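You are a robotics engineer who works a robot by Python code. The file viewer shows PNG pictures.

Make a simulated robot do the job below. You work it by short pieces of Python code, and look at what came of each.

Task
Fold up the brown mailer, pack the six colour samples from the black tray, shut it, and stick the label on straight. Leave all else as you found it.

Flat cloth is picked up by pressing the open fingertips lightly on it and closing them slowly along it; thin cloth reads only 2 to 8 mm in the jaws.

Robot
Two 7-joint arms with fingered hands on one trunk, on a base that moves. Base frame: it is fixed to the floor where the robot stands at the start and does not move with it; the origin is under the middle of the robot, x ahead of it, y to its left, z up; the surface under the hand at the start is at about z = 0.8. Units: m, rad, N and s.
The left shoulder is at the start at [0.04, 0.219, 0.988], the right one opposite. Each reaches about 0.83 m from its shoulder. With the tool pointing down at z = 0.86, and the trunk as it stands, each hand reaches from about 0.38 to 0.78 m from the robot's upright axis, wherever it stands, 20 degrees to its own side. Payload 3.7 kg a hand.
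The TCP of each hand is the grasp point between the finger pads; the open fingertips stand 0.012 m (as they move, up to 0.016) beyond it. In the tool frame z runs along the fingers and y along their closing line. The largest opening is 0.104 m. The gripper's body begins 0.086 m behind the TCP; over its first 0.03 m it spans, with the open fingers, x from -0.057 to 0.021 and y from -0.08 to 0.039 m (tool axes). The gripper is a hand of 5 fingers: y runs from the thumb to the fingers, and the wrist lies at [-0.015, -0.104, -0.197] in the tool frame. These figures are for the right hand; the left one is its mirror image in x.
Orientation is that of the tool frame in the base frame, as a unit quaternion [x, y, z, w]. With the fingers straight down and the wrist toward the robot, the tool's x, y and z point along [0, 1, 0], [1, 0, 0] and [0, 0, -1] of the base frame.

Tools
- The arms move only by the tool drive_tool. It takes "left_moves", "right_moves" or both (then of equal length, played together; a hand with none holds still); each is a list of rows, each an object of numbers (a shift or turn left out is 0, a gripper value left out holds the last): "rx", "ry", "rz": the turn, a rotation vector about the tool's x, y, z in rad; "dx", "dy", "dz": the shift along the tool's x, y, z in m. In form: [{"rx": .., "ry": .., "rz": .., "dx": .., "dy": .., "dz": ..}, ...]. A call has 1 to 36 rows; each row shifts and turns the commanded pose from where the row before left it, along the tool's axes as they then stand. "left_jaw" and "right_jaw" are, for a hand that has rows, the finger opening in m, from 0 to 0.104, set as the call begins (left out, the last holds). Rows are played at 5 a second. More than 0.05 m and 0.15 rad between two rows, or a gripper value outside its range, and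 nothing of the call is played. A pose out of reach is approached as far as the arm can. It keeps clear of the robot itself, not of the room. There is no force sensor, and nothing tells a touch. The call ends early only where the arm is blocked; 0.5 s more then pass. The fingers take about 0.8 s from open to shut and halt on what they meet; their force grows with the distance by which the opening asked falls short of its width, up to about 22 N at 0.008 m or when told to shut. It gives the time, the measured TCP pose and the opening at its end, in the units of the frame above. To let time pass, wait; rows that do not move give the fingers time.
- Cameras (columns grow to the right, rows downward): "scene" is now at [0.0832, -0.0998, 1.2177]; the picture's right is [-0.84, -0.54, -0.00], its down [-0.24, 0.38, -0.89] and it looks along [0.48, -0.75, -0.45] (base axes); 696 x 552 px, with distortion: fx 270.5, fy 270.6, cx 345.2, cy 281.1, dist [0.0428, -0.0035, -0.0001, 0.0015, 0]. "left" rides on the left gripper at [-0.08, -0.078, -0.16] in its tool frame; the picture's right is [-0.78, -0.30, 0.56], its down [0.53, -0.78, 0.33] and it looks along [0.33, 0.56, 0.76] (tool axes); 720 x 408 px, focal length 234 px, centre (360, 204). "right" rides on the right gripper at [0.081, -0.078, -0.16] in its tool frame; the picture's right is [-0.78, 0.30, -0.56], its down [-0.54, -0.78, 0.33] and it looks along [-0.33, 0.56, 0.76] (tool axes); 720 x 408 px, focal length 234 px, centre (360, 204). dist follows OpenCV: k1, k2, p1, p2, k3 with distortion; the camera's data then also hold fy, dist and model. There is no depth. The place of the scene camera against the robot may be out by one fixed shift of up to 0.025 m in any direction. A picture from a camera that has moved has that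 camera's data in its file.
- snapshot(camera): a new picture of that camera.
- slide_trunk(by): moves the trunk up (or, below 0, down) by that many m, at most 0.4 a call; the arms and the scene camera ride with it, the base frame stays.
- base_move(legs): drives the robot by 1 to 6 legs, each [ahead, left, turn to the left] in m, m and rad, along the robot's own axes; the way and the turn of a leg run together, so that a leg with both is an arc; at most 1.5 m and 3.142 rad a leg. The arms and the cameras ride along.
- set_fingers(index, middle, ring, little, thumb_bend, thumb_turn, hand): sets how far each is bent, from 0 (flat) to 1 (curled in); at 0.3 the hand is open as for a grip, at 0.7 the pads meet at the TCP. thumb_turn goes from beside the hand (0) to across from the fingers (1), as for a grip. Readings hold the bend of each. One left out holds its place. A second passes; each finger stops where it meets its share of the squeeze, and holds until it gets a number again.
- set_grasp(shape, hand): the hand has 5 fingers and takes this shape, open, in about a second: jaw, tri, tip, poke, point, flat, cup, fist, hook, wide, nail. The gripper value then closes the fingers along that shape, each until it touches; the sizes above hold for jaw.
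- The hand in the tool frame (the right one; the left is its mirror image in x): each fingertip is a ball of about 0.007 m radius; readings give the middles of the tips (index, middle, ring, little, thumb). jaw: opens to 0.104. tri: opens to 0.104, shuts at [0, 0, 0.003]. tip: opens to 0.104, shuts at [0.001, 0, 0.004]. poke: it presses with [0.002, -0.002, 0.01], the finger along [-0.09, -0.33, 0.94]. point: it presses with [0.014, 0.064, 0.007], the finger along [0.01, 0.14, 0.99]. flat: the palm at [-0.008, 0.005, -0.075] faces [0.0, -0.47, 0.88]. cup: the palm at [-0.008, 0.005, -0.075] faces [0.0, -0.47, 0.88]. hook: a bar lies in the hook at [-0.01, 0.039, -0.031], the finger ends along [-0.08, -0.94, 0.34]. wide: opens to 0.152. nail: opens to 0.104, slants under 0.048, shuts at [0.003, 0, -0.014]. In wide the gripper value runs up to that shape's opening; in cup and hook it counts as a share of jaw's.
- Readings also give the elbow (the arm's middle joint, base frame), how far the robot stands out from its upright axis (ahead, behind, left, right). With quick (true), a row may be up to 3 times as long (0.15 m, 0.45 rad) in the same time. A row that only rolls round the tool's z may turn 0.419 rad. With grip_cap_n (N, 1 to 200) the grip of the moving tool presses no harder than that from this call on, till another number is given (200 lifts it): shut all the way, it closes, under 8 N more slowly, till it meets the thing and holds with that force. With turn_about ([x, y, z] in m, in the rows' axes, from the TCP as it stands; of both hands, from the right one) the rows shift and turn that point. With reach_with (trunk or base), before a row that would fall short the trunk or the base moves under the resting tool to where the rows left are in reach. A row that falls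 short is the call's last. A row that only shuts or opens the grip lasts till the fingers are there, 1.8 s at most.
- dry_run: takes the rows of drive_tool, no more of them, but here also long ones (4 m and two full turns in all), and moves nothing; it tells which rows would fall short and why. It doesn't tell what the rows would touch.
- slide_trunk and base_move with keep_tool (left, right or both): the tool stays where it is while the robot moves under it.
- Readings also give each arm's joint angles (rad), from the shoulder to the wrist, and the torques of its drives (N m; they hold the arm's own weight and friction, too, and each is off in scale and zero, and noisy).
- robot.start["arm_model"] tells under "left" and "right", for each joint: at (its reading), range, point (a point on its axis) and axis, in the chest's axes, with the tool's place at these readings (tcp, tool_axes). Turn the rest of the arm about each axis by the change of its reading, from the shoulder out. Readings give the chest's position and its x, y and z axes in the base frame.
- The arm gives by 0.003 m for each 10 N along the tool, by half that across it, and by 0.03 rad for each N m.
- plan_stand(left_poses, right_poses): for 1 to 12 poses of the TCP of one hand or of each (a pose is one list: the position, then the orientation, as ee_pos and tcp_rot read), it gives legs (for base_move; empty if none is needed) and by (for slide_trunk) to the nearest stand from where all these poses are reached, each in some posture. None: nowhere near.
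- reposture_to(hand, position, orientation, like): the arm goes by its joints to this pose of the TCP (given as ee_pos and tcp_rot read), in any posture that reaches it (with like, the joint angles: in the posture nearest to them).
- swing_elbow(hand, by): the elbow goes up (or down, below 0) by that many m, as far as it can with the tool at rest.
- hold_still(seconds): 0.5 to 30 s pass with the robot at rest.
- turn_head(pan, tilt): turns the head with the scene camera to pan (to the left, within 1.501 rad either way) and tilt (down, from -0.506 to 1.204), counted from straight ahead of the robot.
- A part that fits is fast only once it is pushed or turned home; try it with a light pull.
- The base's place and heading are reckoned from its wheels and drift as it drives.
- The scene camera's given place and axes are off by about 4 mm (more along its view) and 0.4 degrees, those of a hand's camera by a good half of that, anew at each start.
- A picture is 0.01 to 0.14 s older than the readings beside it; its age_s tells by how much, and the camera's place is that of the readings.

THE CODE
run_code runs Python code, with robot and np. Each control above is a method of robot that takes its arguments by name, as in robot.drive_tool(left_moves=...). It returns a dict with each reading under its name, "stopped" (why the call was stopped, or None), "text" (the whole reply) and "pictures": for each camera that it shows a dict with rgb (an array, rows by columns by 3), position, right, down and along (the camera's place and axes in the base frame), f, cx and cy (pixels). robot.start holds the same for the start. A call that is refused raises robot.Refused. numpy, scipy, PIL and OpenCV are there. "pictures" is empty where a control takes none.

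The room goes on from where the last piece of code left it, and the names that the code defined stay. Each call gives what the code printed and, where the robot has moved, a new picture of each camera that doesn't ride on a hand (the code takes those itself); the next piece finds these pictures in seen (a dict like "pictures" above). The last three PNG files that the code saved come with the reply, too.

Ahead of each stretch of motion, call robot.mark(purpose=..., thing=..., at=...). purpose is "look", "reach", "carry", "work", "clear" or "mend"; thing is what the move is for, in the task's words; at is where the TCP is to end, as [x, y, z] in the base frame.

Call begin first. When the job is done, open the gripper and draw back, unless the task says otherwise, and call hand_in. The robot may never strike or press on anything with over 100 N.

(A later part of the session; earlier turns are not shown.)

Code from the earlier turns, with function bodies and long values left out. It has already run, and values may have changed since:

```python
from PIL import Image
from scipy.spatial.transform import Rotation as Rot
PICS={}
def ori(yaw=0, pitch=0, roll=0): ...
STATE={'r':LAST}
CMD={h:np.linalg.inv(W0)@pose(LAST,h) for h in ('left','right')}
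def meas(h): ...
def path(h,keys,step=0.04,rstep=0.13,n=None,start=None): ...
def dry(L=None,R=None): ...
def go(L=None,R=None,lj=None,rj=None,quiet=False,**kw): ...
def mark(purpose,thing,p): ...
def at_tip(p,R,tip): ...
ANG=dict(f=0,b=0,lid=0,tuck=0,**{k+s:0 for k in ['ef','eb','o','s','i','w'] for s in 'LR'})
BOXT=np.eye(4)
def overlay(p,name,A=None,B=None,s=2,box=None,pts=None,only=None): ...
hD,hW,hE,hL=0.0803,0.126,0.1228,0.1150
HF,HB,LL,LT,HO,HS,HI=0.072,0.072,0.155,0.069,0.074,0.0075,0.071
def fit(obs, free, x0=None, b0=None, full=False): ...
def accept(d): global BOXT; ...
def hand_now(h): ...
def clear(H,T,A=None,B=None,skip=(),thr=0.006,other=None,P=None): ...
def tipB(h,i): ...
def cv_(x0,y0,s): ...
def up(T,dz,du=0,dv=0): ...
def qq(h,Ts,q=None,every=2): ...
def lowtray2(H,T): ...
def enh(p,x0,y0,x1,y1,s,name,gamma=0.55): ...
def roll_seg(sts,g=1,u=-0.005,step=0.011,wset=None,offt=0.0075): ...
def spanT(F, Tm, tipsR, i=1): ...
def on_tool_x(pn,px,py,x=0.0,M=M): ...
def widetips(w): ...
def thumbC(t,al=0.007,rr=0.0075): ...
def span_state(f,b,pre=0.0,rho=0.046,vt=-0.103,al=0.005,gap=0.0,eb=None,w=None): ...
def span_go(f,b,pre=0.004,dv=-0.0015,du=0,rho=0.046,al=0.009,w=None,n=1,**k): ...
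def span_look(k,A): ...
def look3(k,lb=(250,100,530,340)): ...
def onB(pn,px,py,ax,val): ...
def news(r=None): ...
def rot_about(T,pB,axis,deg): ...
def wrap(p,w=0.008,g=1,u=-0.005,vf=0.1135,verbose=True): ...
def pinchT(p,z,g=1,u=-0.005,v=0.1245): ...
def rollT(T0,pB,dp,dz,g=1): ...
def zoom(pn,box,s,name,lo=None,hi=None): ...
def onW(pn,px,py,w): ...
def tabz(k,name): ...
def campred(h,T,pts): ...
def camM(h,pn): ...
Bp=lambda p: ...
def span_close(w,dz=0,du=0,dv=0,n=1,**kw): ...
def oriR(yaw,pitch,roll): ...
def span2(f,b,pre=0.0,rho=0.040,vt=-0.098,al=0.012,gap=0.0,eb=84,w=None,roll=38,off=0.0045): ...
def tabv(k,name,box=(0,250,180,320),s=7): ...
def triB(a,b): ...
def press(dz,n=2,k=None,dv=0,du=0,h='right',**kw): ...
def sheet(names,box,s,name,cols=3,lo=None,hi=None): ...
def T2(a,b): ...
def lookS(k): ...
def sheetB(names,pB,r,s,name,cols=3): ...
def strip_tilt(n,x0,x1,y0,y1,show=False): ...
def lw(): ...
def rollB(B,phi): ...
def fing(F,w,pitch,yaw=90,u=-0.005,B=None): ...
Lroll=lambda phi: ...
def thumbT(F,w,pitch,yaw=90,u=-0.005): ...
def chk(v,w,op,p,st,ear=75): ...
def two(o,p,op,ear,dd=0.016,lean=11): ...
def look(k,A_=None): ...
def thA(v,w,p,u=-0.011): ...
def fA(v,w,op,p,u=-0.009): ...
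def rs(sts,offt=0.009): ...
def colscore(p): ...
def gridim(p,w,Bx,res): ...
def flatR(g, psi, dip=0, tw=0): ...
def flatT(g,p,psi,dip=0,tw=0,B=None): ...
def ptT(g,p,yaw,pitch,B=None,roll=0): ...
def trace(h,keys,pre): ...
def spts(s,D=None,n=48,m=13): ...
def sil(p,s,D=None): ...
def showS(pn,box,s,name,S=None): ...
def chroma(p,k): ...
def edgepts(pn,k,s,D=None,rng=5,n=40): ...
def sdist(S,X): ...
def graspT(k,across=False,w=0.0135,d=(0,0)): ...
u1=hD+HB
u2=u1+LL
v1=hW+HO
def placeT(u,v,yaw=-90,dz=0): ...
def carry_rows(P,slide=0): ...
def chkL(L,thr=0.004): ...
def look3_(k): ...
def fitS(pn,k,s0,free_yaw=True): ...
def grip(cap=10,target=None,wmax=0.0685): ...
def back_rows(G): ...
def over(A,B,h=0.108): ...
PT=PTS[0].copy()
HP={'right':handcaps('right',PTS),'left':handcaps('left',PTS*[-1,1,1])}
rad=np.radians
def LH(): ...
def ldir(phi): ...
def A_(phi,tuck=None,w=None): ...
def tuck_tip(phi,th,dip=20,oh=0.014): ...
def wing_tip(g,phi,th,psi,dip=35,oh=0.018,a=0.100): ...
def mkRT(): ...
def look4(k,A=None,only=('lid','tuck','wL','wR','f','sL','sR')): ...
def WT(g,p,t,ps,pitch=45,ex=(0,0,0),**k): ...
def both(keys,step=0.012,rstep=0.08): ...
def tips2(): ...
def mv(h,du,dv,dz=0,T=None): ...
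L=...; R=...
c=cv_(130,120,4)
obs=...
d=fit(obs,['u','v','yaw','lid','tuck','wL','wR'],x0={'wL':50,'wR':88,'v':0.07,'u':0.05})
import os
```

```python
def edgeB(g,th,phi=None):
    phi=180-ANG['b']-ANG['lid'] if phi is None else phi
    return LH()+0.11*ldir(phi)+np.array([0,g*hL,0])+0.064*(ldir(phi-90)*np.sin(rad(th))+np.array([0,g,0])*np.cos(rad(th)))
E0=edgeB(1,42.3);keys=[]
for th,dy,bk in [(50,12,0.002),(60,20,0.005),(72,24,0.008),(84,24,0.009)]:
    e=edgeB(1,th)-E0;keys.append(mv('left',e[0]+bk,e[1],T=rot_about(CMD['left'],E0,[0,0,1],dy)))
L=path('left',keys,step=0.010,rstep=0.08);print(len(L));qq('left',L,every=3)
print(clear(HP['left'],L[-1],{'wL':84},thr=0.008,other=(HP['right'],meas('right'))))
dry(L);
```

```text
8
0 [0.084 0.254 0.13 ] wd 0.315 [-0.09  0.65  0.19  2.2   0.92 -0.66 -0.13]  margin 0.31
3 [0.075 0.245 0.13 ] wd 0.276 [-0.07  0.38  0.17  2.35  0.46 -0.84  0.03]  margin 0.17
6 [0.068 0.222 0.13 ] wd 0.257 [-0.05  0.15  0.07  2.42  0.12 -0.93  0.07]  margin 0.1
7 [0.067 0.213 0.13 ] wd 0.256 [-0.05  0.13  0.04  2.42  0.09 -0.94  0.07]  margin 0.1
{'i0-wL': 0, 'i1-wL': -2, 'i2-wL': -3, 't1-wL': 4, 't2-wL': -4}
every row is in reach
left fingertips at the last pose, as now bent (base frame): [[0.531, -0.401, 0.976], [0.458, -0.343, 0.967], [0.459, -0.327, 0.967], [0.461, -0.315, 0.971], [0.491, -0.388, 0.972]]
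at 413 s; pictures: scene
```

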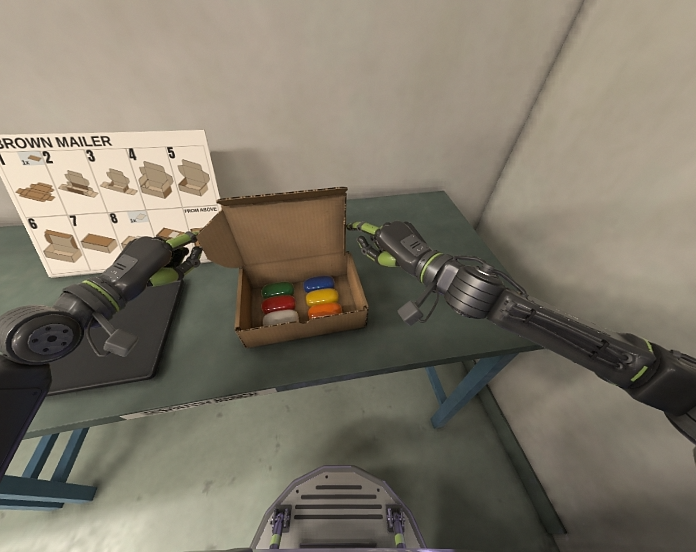

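```python
mark('work','left wing of the mailer lid',L[-1][:3,3]);go(L);tips2()
look4(203,A_(90,None,90))
```

```text
left pos [0.0637 0.2134 0.1311] err mm [-3.5  0.   1.5] rot 0.014 w 0.0959 q [-0.07  0.18  0.02  2.43  0.06 -0.92  0.15] elb [-0.35  0.33  0.  ]
   tips [[103.7, 194.5, 173.5], [20.1, 230.9, 166.9], [17.5, 246.7, 167.1], [15.5, 258.8, 170.7], [63.5, 196.8, 172.1]]
L [ 61.1 125.2 175. ] [-0.0128, 0.0599, 0.0006] R [  52.7 -115.2  173.8] [0.0142, 0.0642, -0.0002]
at 415 s; pictures: scene, a.png, b.png, c.png
```

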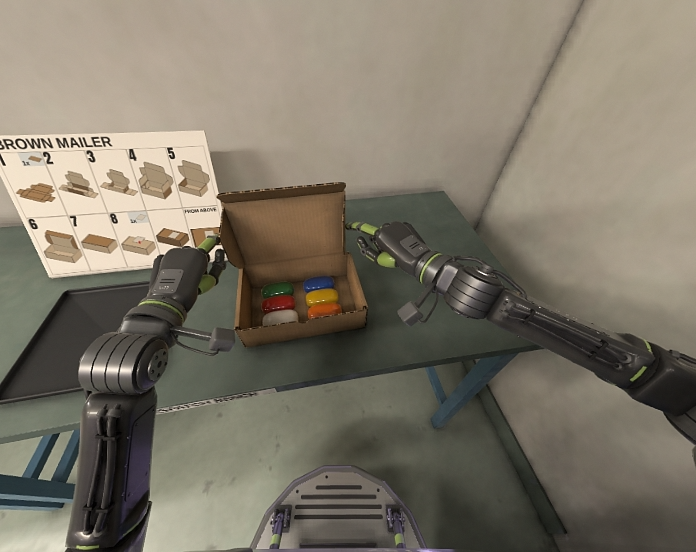

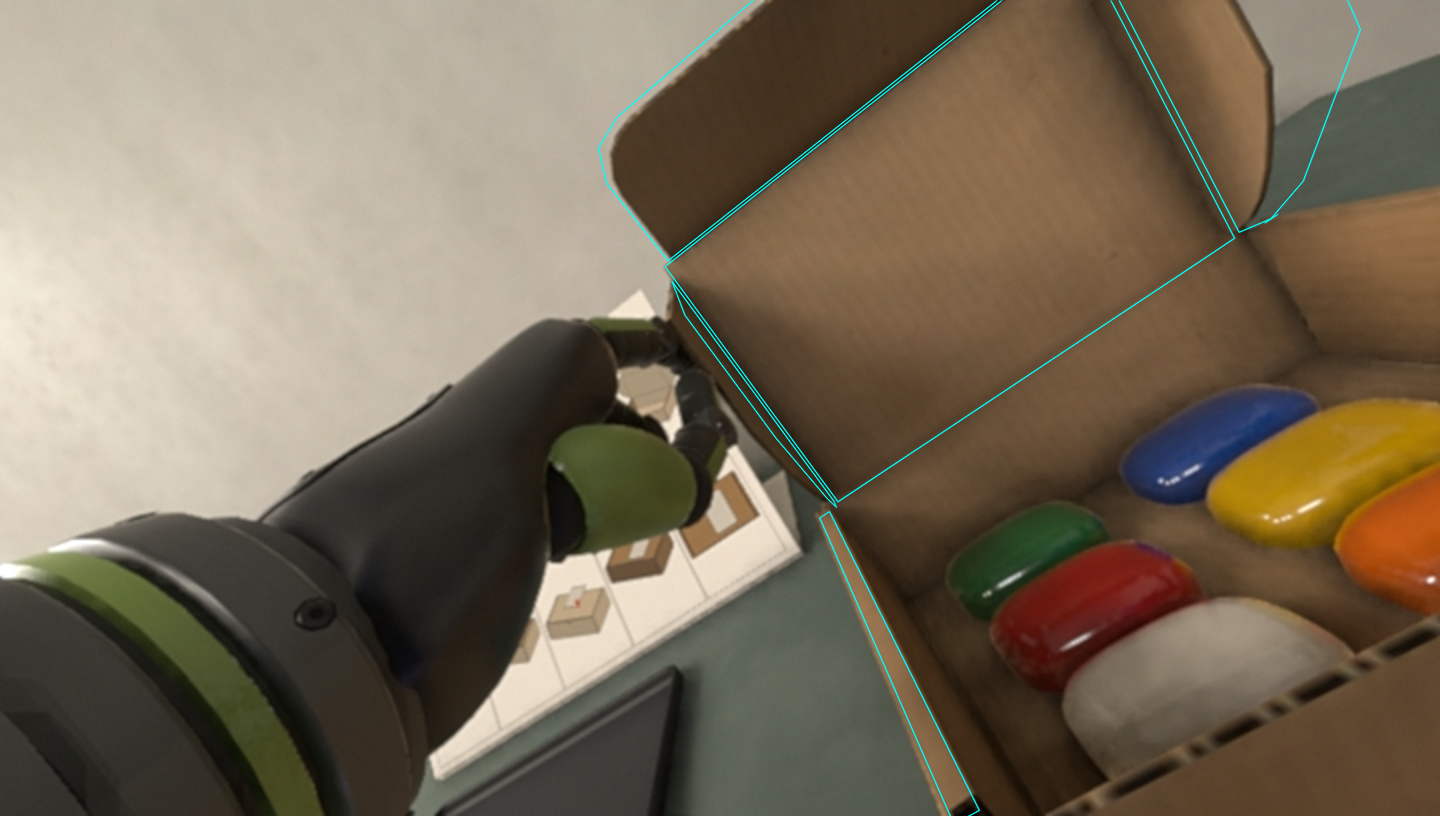

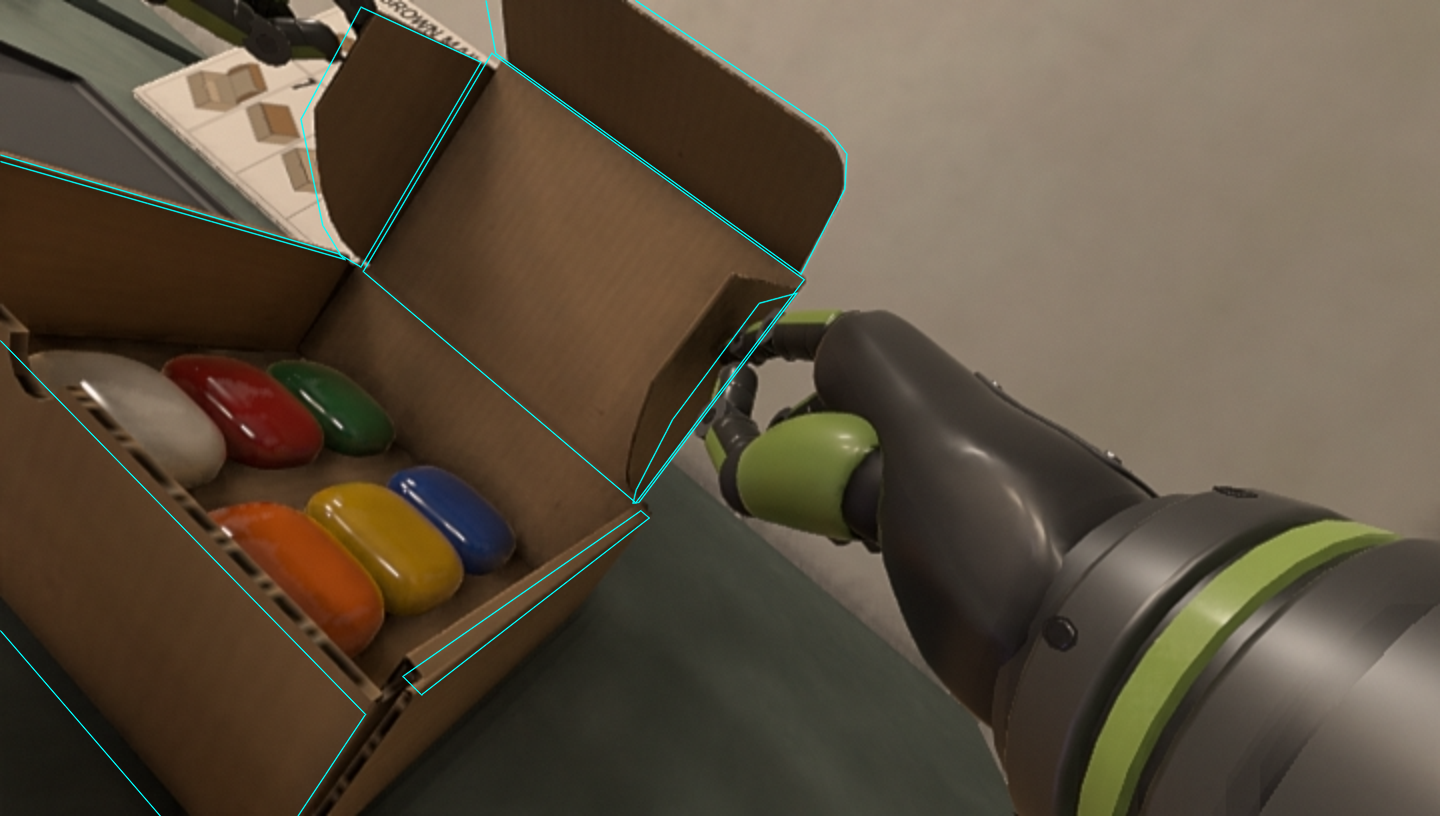

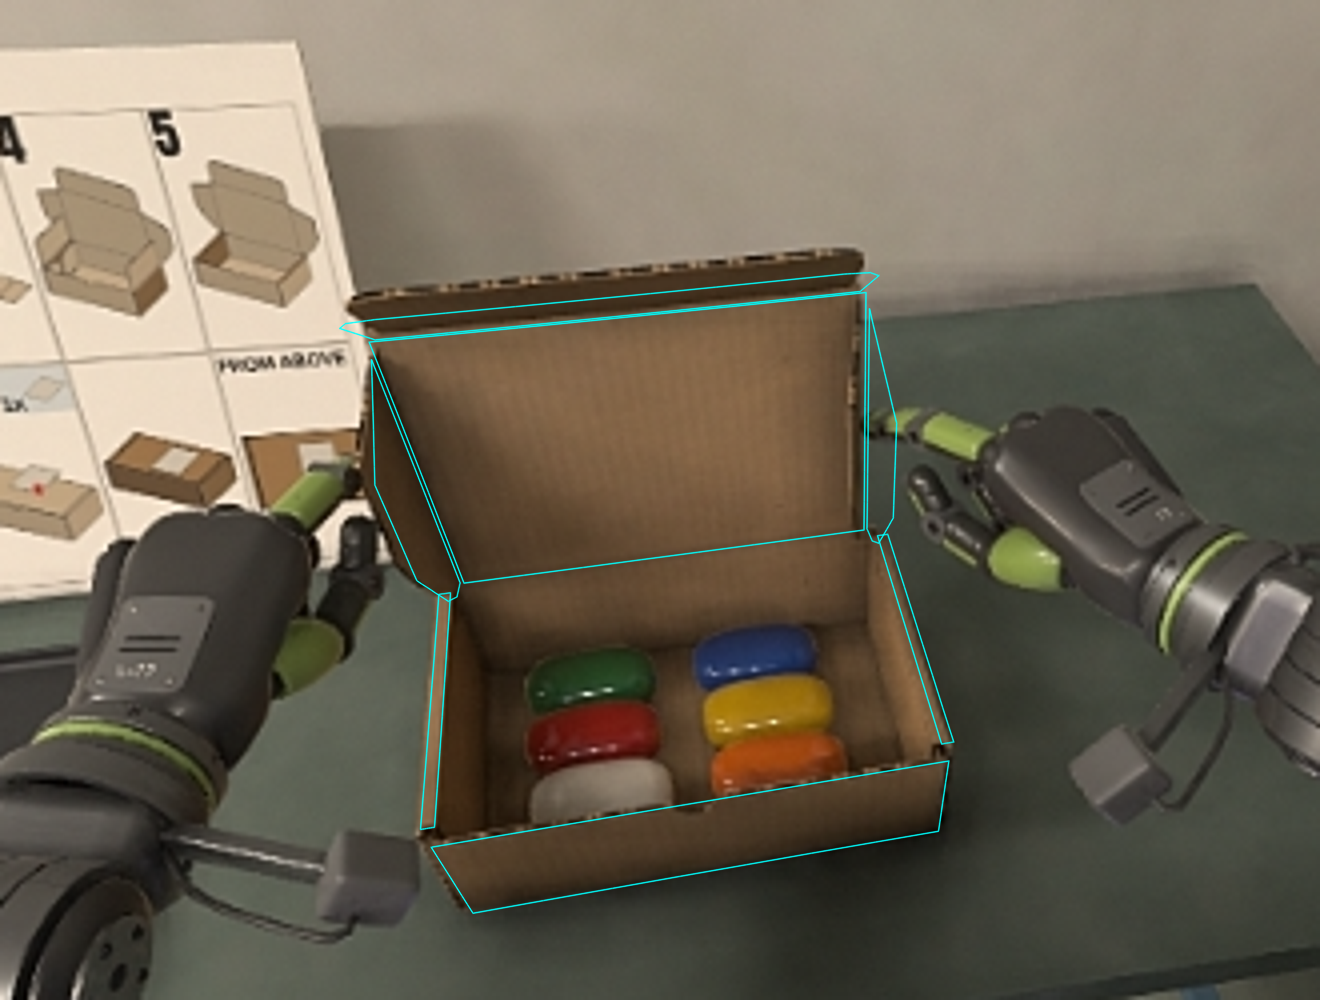

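```python
def tipcmd(h):g=1 if h=='left' else -1;return (np.linalg.inv(BOXT)@CMD[h]@np.r_[PT*[-g,1,1],1])[:3]
tl=tipcmd('left');tr=tipcmd('right');print(tl,tr)
L=path('left',[ptT(1,tl+[0.001,-0.003,0],-22,45),ptT(1,tl+[0.001,-0.0085,0],-40,45)],step=0.012,rstep=0.12)
go(L);tips2()
look4(204,A_(92,None,100))
```

```text
[0.0669 0.1238 0.1756] [ 0.0568 -0.1119  0.1686]
left pos [0.082  0.2236 0.1273] err mm [-0.7  1.4 -2.3] rot 0.012 w 0.0 q [-0.06  0.85  0.02  2.16  1.03 -0.47 -0.1 ] elb [-0.33  0.5   0.11]
   tips [[109.0, 185.4, 171.2], [51.4, 259.4, 163.1], [56.5, 274.6, 163.3], [60.4, 286.2, 166.9], [73.1, 208.7, 168.5]]
L [ 65.9 115.8 172.7] [-0.0147, 0.0624, 0.0011] R [  51.9 -113.6  171.2] [0.0143, 0.0619, 0.0001]
at 417 s; pictures: scene, a.png, b.png, c.png
```

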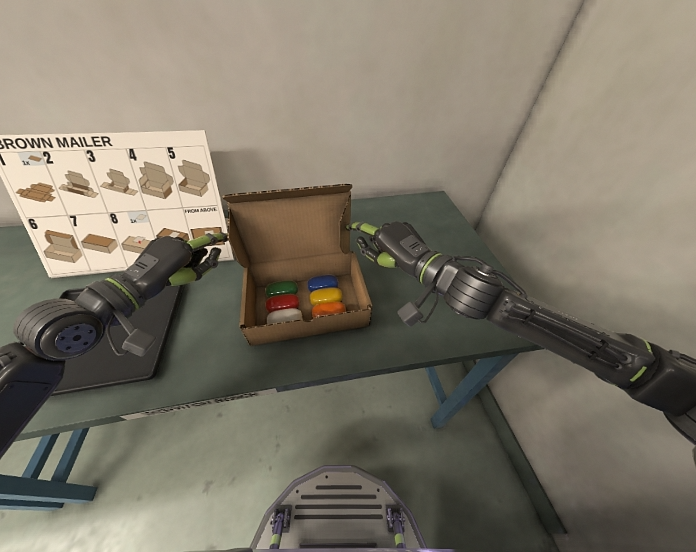

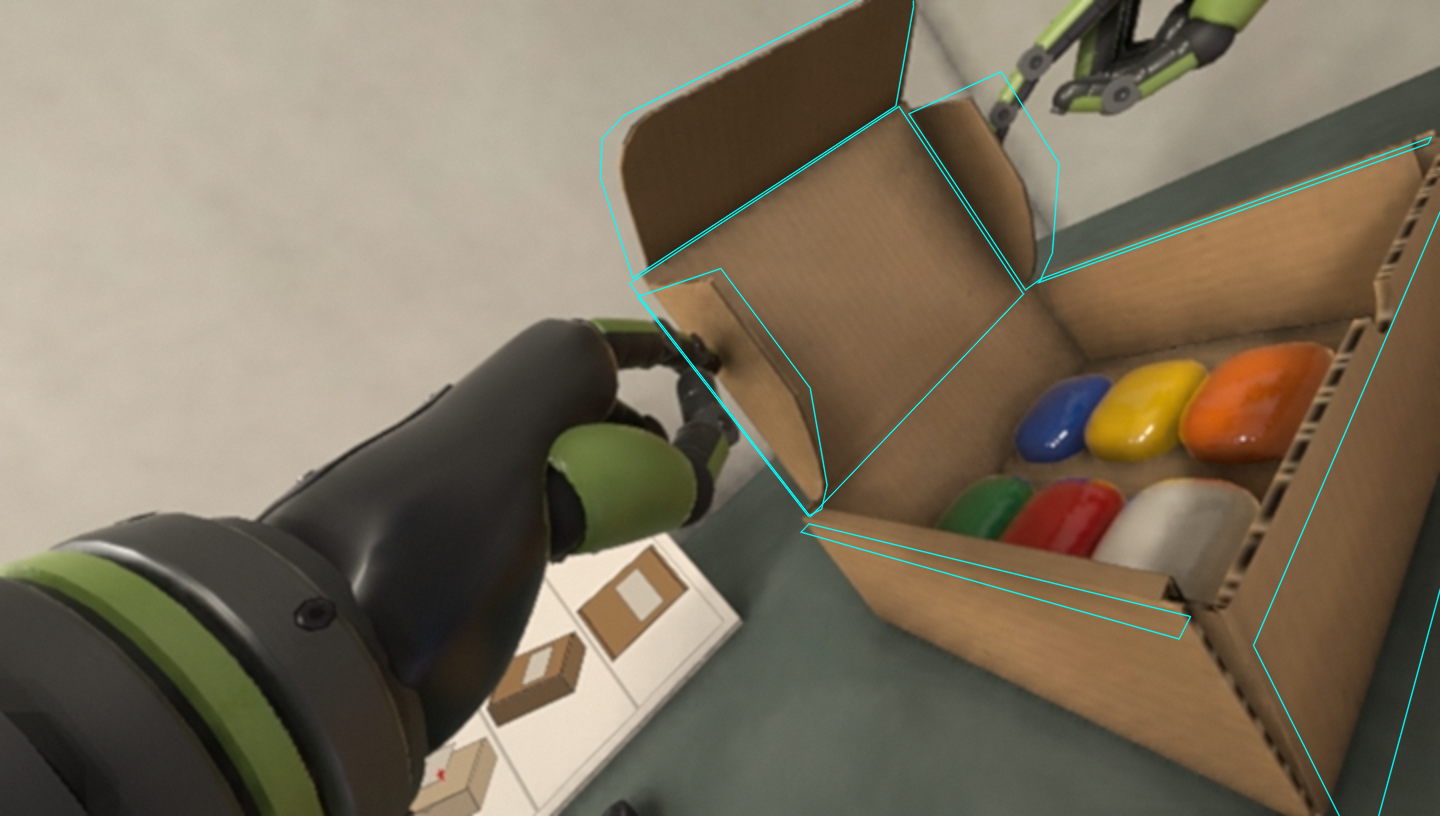

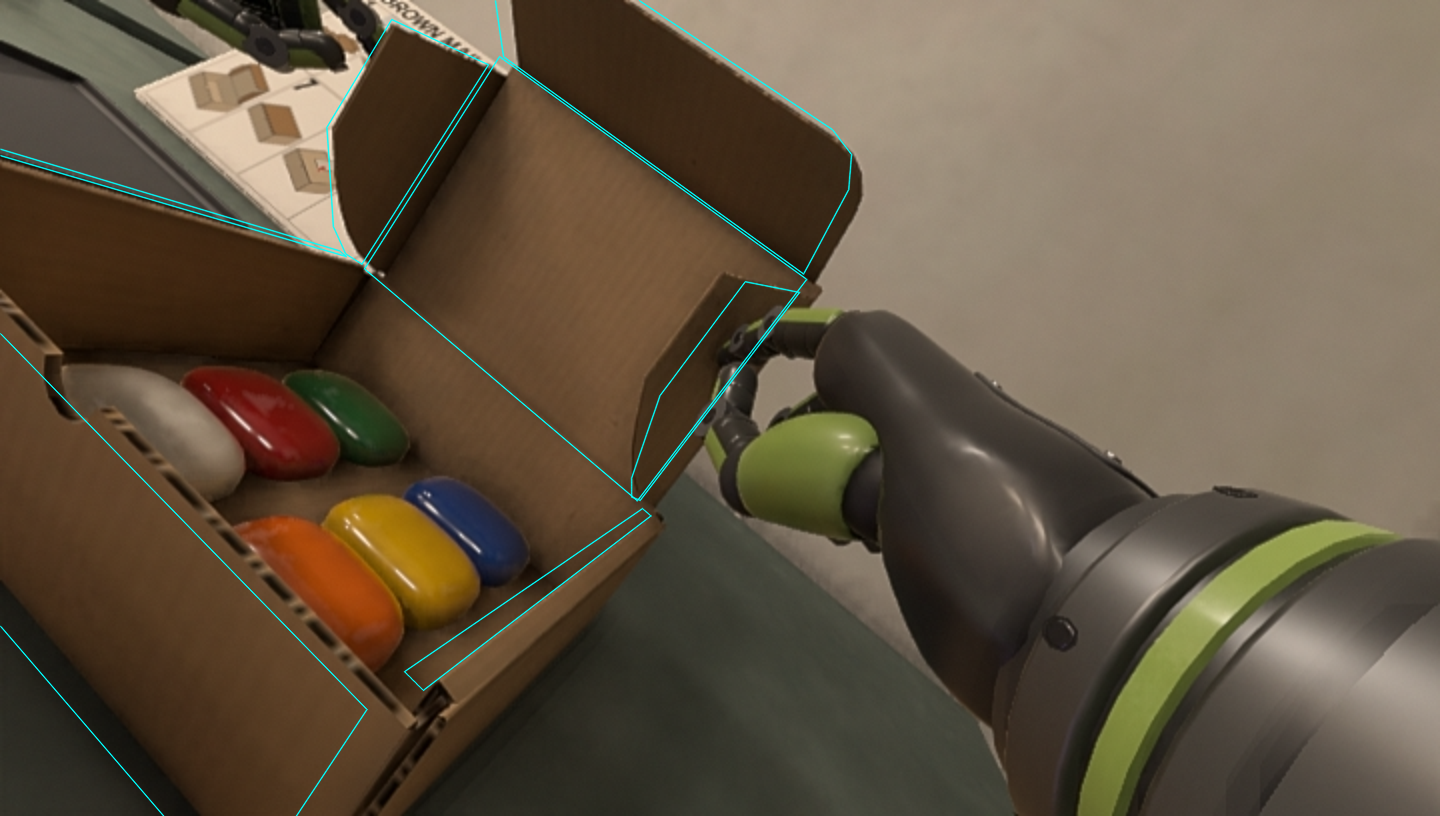

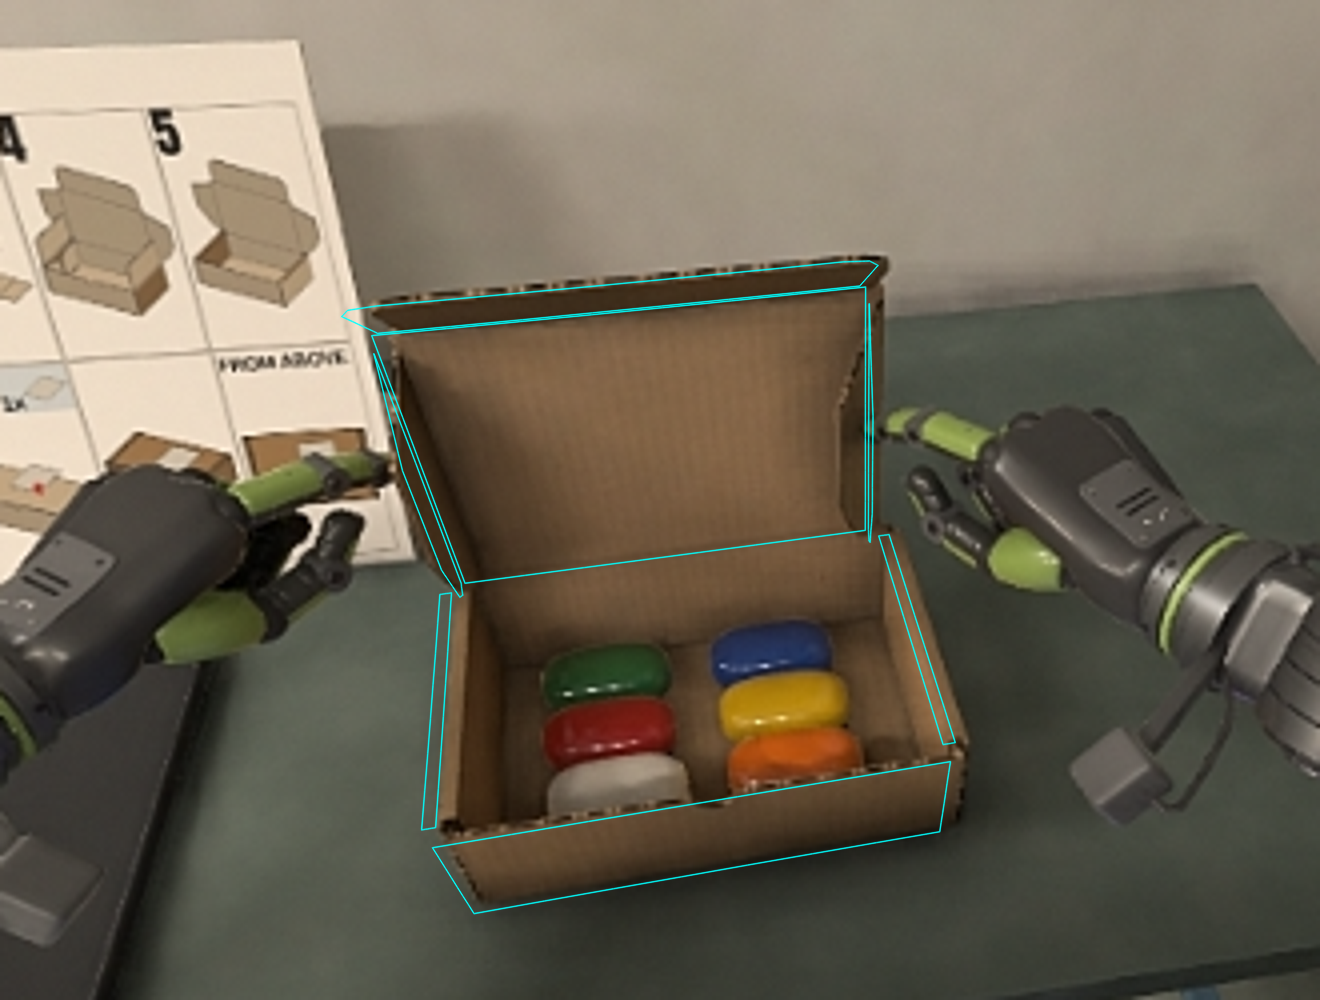

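```python
c=cv_(130,120,4)
obs=[('s204','base',(-hD-0.001,hW,0),*c(482,905)),('s204','base',(-hD-0.001,-hW,0),*c(960,820)),
('s204','oL',(-hD,v1+0.001,0),*c(440,826)),('s204','oR',(-hD,-v1-0.001,0),*c(968,745)),
('s204','tuck',((u2+LT,0.09),(u2+LT,-0.09)),*c(450,295)),('s204','tuck',((u2+LT,0.09),(u2+LT,-0.09)),*c(800,262)),('s204','wR',(u1+0.126,-hL-0.064),*c(841,408)),
('l204','wL',(u1+0.126,hL+0.064),713,281),('l204','wL',(u1+0.067,hL+0.064),797,396),('l204','lid',(u2,hL),641,276),('l204','wR',(u1+0.126,-hL-0.064),969,99),('l204','oL',(-hD,v1+0.001,0),1183,606),
('r204','wR',(u1+0.126,-hL-0.064),723,275),('r204','wR',(u1+0.067,-hL-0.064),642,383),('r204','lid',(u2,-hL),822,288),('r204','wL',(u1+0.067,hL+0.064),331,130),('r204','wL',(u1+0.126,hL+0.064),393,25),('l204','base',(hD,hW+0.001,0),875,612),('r204','oR',(-hD,-v1-0.001,0),449,719),('r204','oR',(hD,-v1-0.001,0),665,523)]
d=fit(obs,['u','v','yaw','lid','tuck','wL','wR'],x0={'wL':92,'wR':120});accept(d);PH=180-ANG['b']-ANG['lid'];print(PH)
tips2()
for h in ('left','right'):
    x=tipB(h,0)-LH();print(h,'a',x@ldir(PH),'b',x@ldir(PH-90),clear(hand_now(h),meas(h),thr=0.008))
```

```text
{'u': 0.0535, 'v': 0.0573, 'yaw': 2.4479, 'lid': 1.1936, 'tuck': 52.9317, 'wL': 88.498, 'wR': 121.5773} res [ 0.7 -0.4 -0.8  1.3 -1.2 -1.1  1.4 -1.7  0.2 -0.2 -0.3 -0.7 -1.2 -2.5
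  0.9 -1.   0.6 -0.3  1.1 -2.2 -2.5  0.7  0.2 -2.7  0.9 -2.8 -0.6  1.1
 -0.8 -1.2 -0.1 -1.7  4.2  3.4  1.5  0.1  2.5  0.6]
91.80642866270244
L [ 60.9 125.6 172.7] [-0.0147, 0.0624, 0.0011] R [  49.3 -104.   171.2] [0.0143, 0.0619, 0.0001]
left a 0.09848565343498224 b 0.026273698452944354 {'i2-wL': 0}
right a 0.0966138240364895 b 0.03786106134702947 {'i2-wR': 0}
at 417 s; pictures: none, as the robot has not moved
```

```python
HG=LH()
def arcT(h,T0,dphi,ex=(0,0,0),dyaw=0,dpitch=0):
    g=1 if h=='left' else -1;iB=np.linalg.inv(BOXT);Tb=iB@T0;p=(Tb@np.r_[PT*[-g,1,1],1])[:3]
    p2=HG+Rot.from_euler('y',-dphi,degrees=True).apply(p-HG)+np.array(ex)
    R=Rot.from_euler('z',dyaw,degrees=True).as_matrix()@Tb[:3,:3]@Rot.from_euler('x',-dpitch,degrees=True).as_matrix()
    return BOXT@at_tip(p2,R,PT*[-g,1,1])
TL0,TR0=CMD['left'].copy(),CMD['right'].copy()
print(np.allclose(ori(0,45)@Rot.from_euler('x',-10,degrees=True).as_matrix(),ori(0,55)))
L=[arcT('left',TL0,a,(0,-0.003*min(1,a/8),0)) for a in (4,10,17,24,31)];R=[arcT('right',TR0,a,(0,0,-0.002*min(1,a/10))) for a in (4,10,17,24,31)]
mark('work','lid of the mailer',L[-1][:3,3]);go(L,R);tips2()
look4(205,{'lid':ANG['lid']+31})
```

```text
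True
left pos [0.0325 0.2163 0.1033] err mm [-0.8 -0.8 -0.8] rot 0.012 w 0.0 q [-0.29  0.8   0.11  2.29  0.96 -0.42 -0.11] elb [-0.38  0.51  0.1 ]
   tips [[58.7, 179.1, 146.5], [1.9, 252.1, 139.1], [7.0, 267.3, 139.3], [10.9, 278.9, 142.9], [23.6, 201.4, 144.5]]
right pos [ 0.0342 -0.0806  0.0936] err mm [-0.8 -2.3  2. ] rot 0.005 w 0.0961 q [ 0.61  0.92 -1.01  2.14 -0.09 -0.42  1.09] elb [-0.33 -0.42  0.15]
   tips [[66.3, -45.9, 138.1], [0.3, -112.1, 128.6], [1.7, -127.8, 131.2], [5.8, -141.1, 133.4], [27.5, -63.7, 134.1]]
L [ 10.5 121.5 148. ] [-0.0143, 0.0611, 0.0007] R [   8.4 -103.7  139.6] [0.0138, 0.0634, 0.0006]
at 419 s; pictures: scene, a.png, b.png, c.png
```

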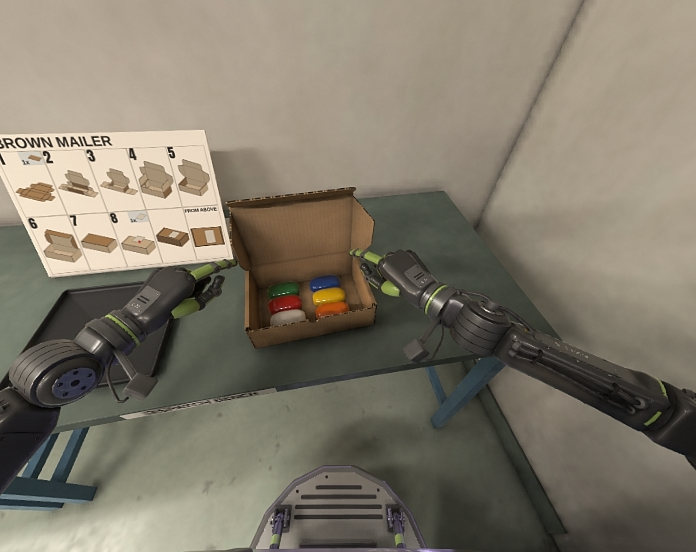

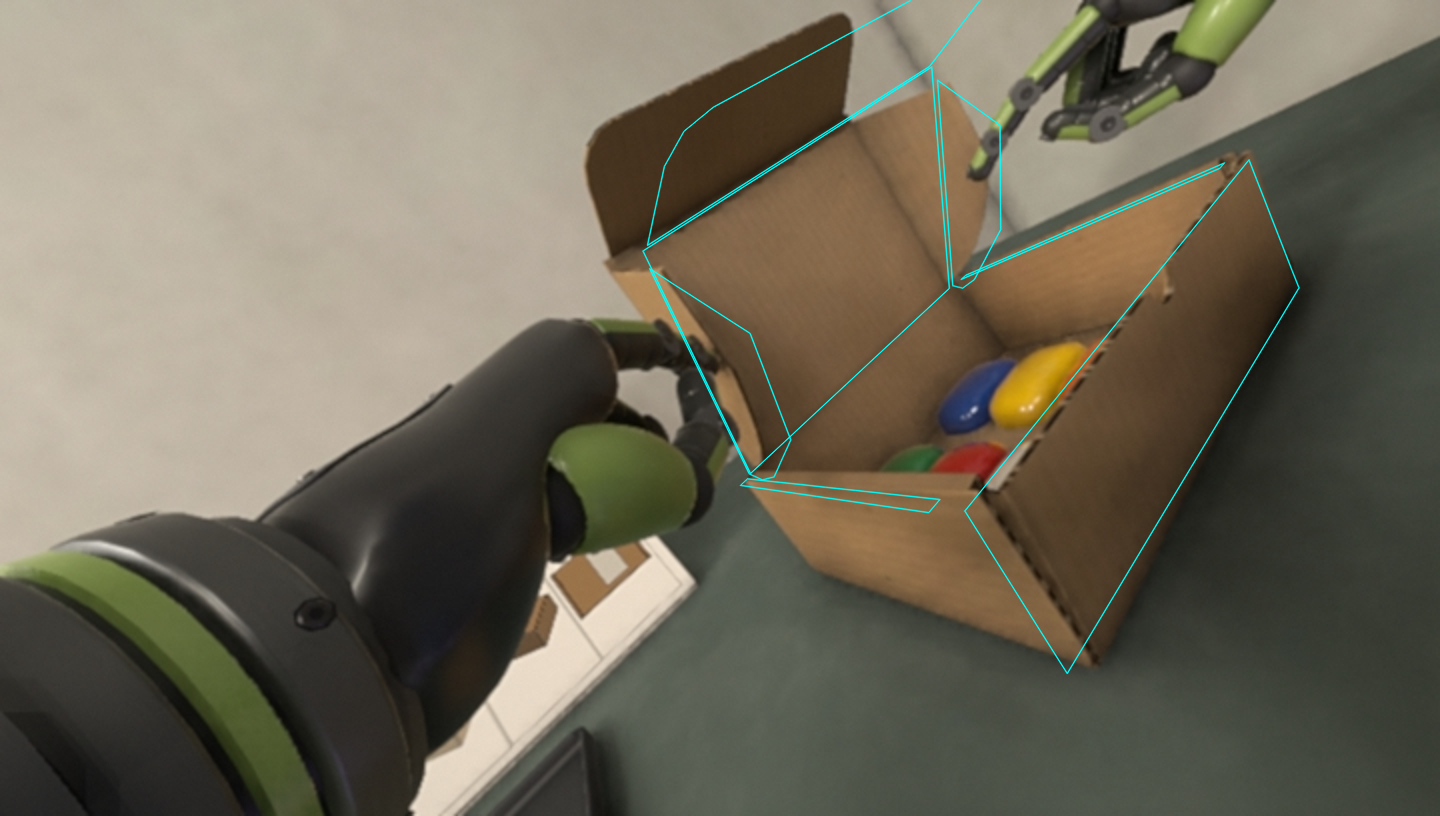

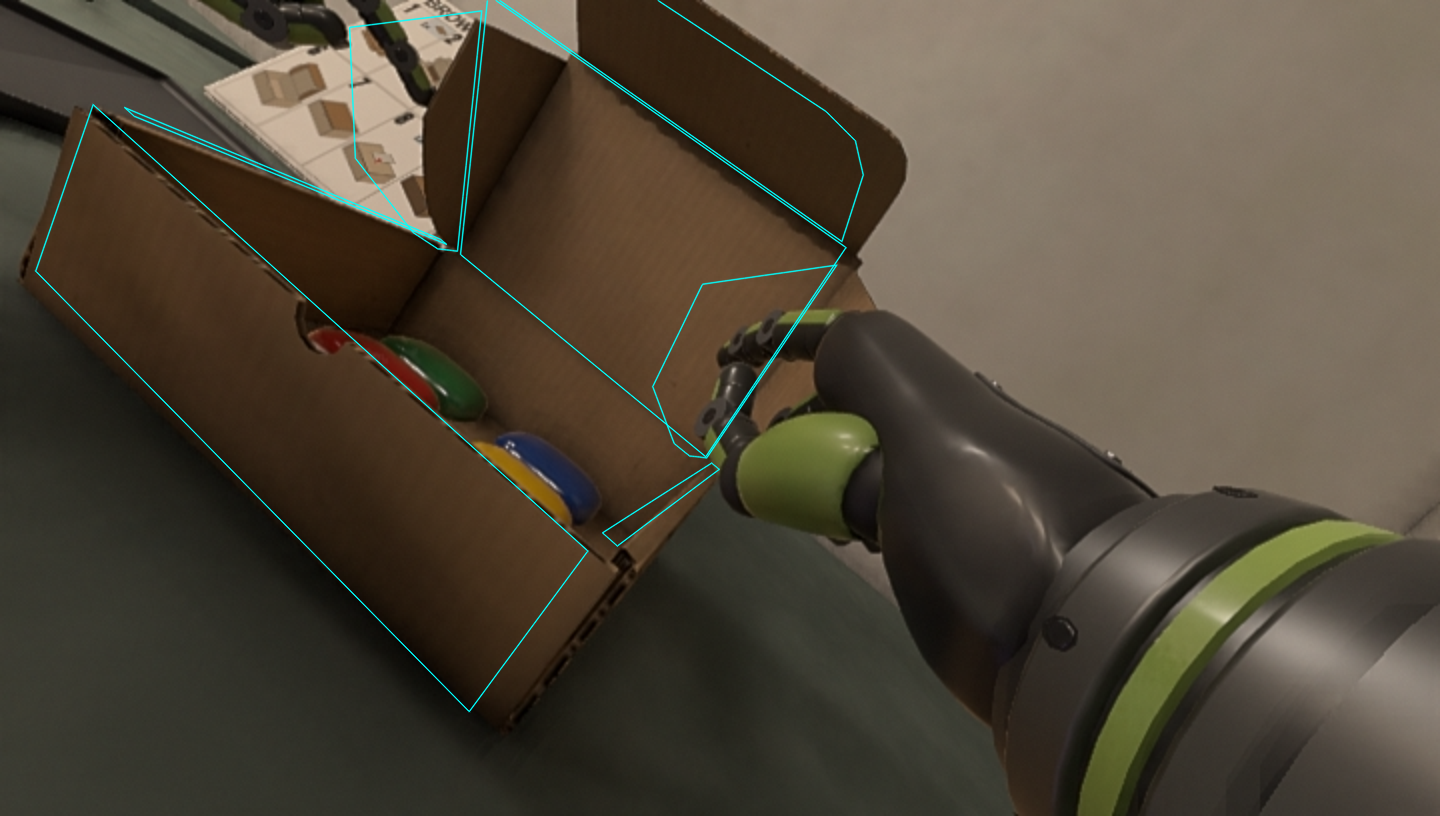

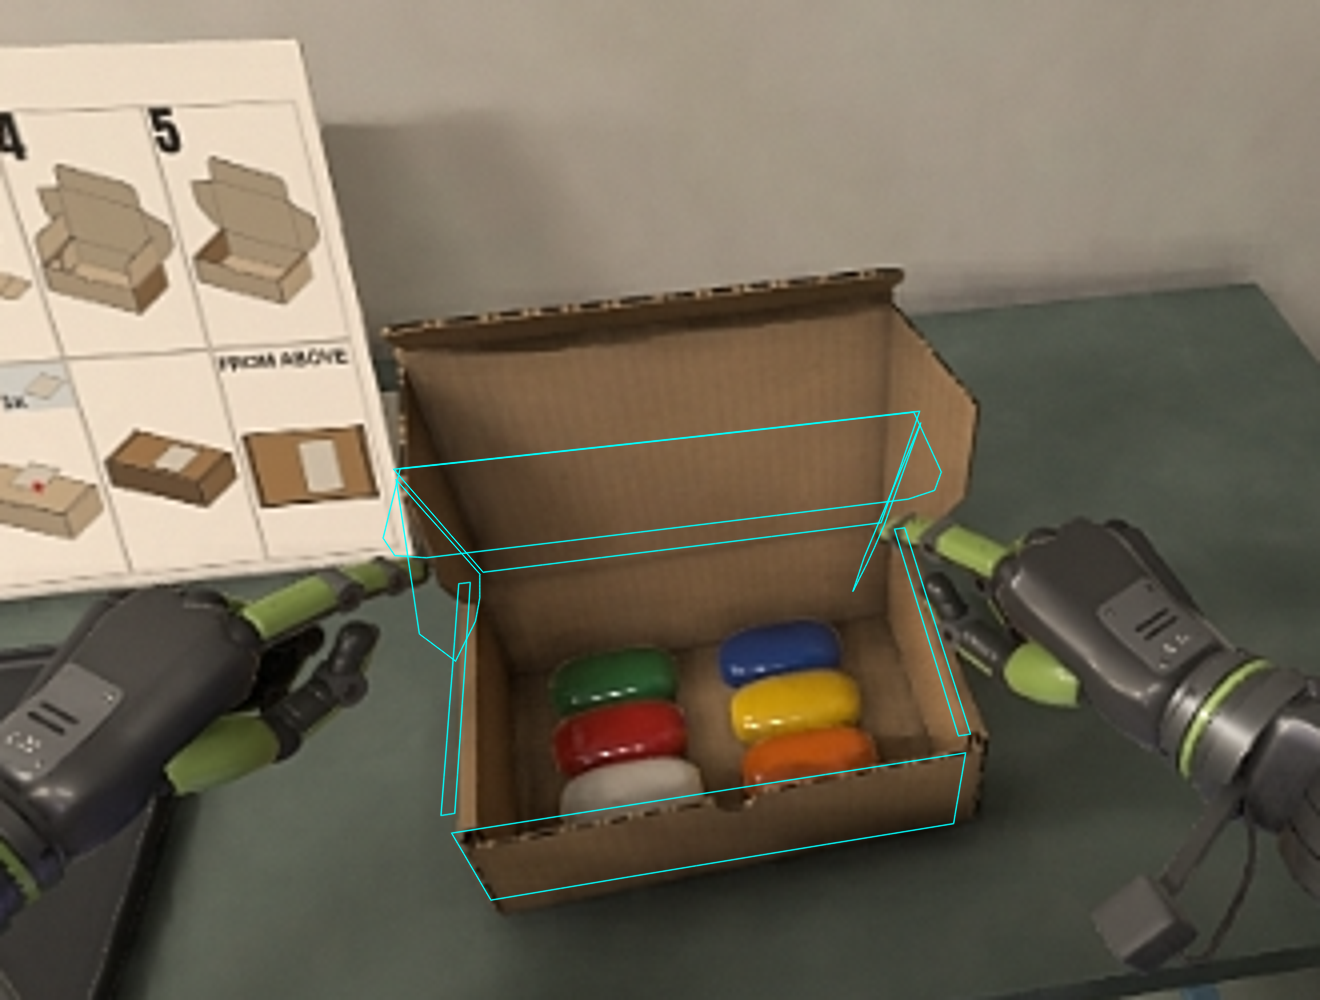

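```python
c=cv_(130,120,4)
obs=[('s205','base',(-hD-0.001,hW,0),*c(502,913)),('s205','base',(-hD-0.001,-hW,0),*c(980,812)),
('s205','oL',(-hD,v1+0.001,0),*c(458,835)),('s205','oR',(-hD,-v1-0.001,0),*c(989,737)),
('s205','tuck',((u2+LT,0.09),(u2+LT,-0.09)),*c(450,320)),('s205','tuck',((u2+LT,0.09),(u2+LT,-0.09)),*c(800,277)),('s205','wR',(u1+0.126,-hL-0.064),*c(978,404)),('s205','wR',(u1+0.067,-hL-0.064),*c(966,496)),
('l205','wL',(u1+0.126,hL+0.064),660,270),('l205','lid',(u2,hL),604,261),('l205','wR',(u1+0.126,-hL-0.064),945,88),('l205','oL',(-hD,v1+0.001,0),978,493),('l205','base',(-hD,hW+0.001,0),1096,668),
('r205','lid',(u2,-hL),861,262),('r205','wL',(u1+0.126,hL+0.064),478,21),('l205','base',(hD,hW+0.001,0),812,566),('r205','oR',(-hD,-v1-0.001,0),637,573),('r205','base',(-hD,-hW-0.001,0),507,730)]
d=fit(obs,['u','v','yaw','lid','tuck','wL','wR'],x0={'wL':80,'wR':60});accept(d);PH=180-ANG['b']-ANG['lid'];print(PH)
tips2();print(STATE['r']['left_fingertips'],STATE['r']['right_fingertips'])
overlay(PICS['s205'],'c',s=4,box=(130,120,460,370),only=('lid','tuck','wL','wR','f','sL','sR'))
for h in ('left','right'):print(clear(hand_now(h),meas(h),thr=0.008))
```

```text
{'u': 0.0518, 'v': 0.0505, 'yaw': 4.9619, 'lid': 4.311, 'tuck': 52.5979, 'wL': 87.9158, 'wR': 66.6939} res [ 0.7 -0.5 -1.7  0.7 -0.2 -1.4  0.6 -2.5  0.3 -0.3 -0.8 -1.  -0.4 -0.8
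  0.5 -0.6  0.3  2.5  1.  -2.1 -3.9  0.1  1.2  1.9  0.3 -0.1  0.4 -2.2
  2.8  3.5  5.  -3.  -0.9  3.5]
88.68895576649403
L [ 18.  127.5 148. ] [-0.0143, 0.0611, 0.0007] R [  6.  -97.4 139.6] [0.0138, 0.0634, 0.0006]
[[-0.0143, 0.0611, 0.0007], [0.01, -0.0066, -0.0579], [0.0252, -0.0099, -0.0617], [0.0368, -0.01, -0.0671], [-0.0176, 0.0306, -0.0275]] [[0.0138, 0.0634, 0.0006], [-0.0101, -0.0071, -0.0567], [-0.0244, -0.01, -0.0633], [-0.0379, -0.0106, -0.0671], [0.018, 0.0306, -0.0266]]
{'i2-wL': 0}
{}
at 419 s; pictures: c.png
```

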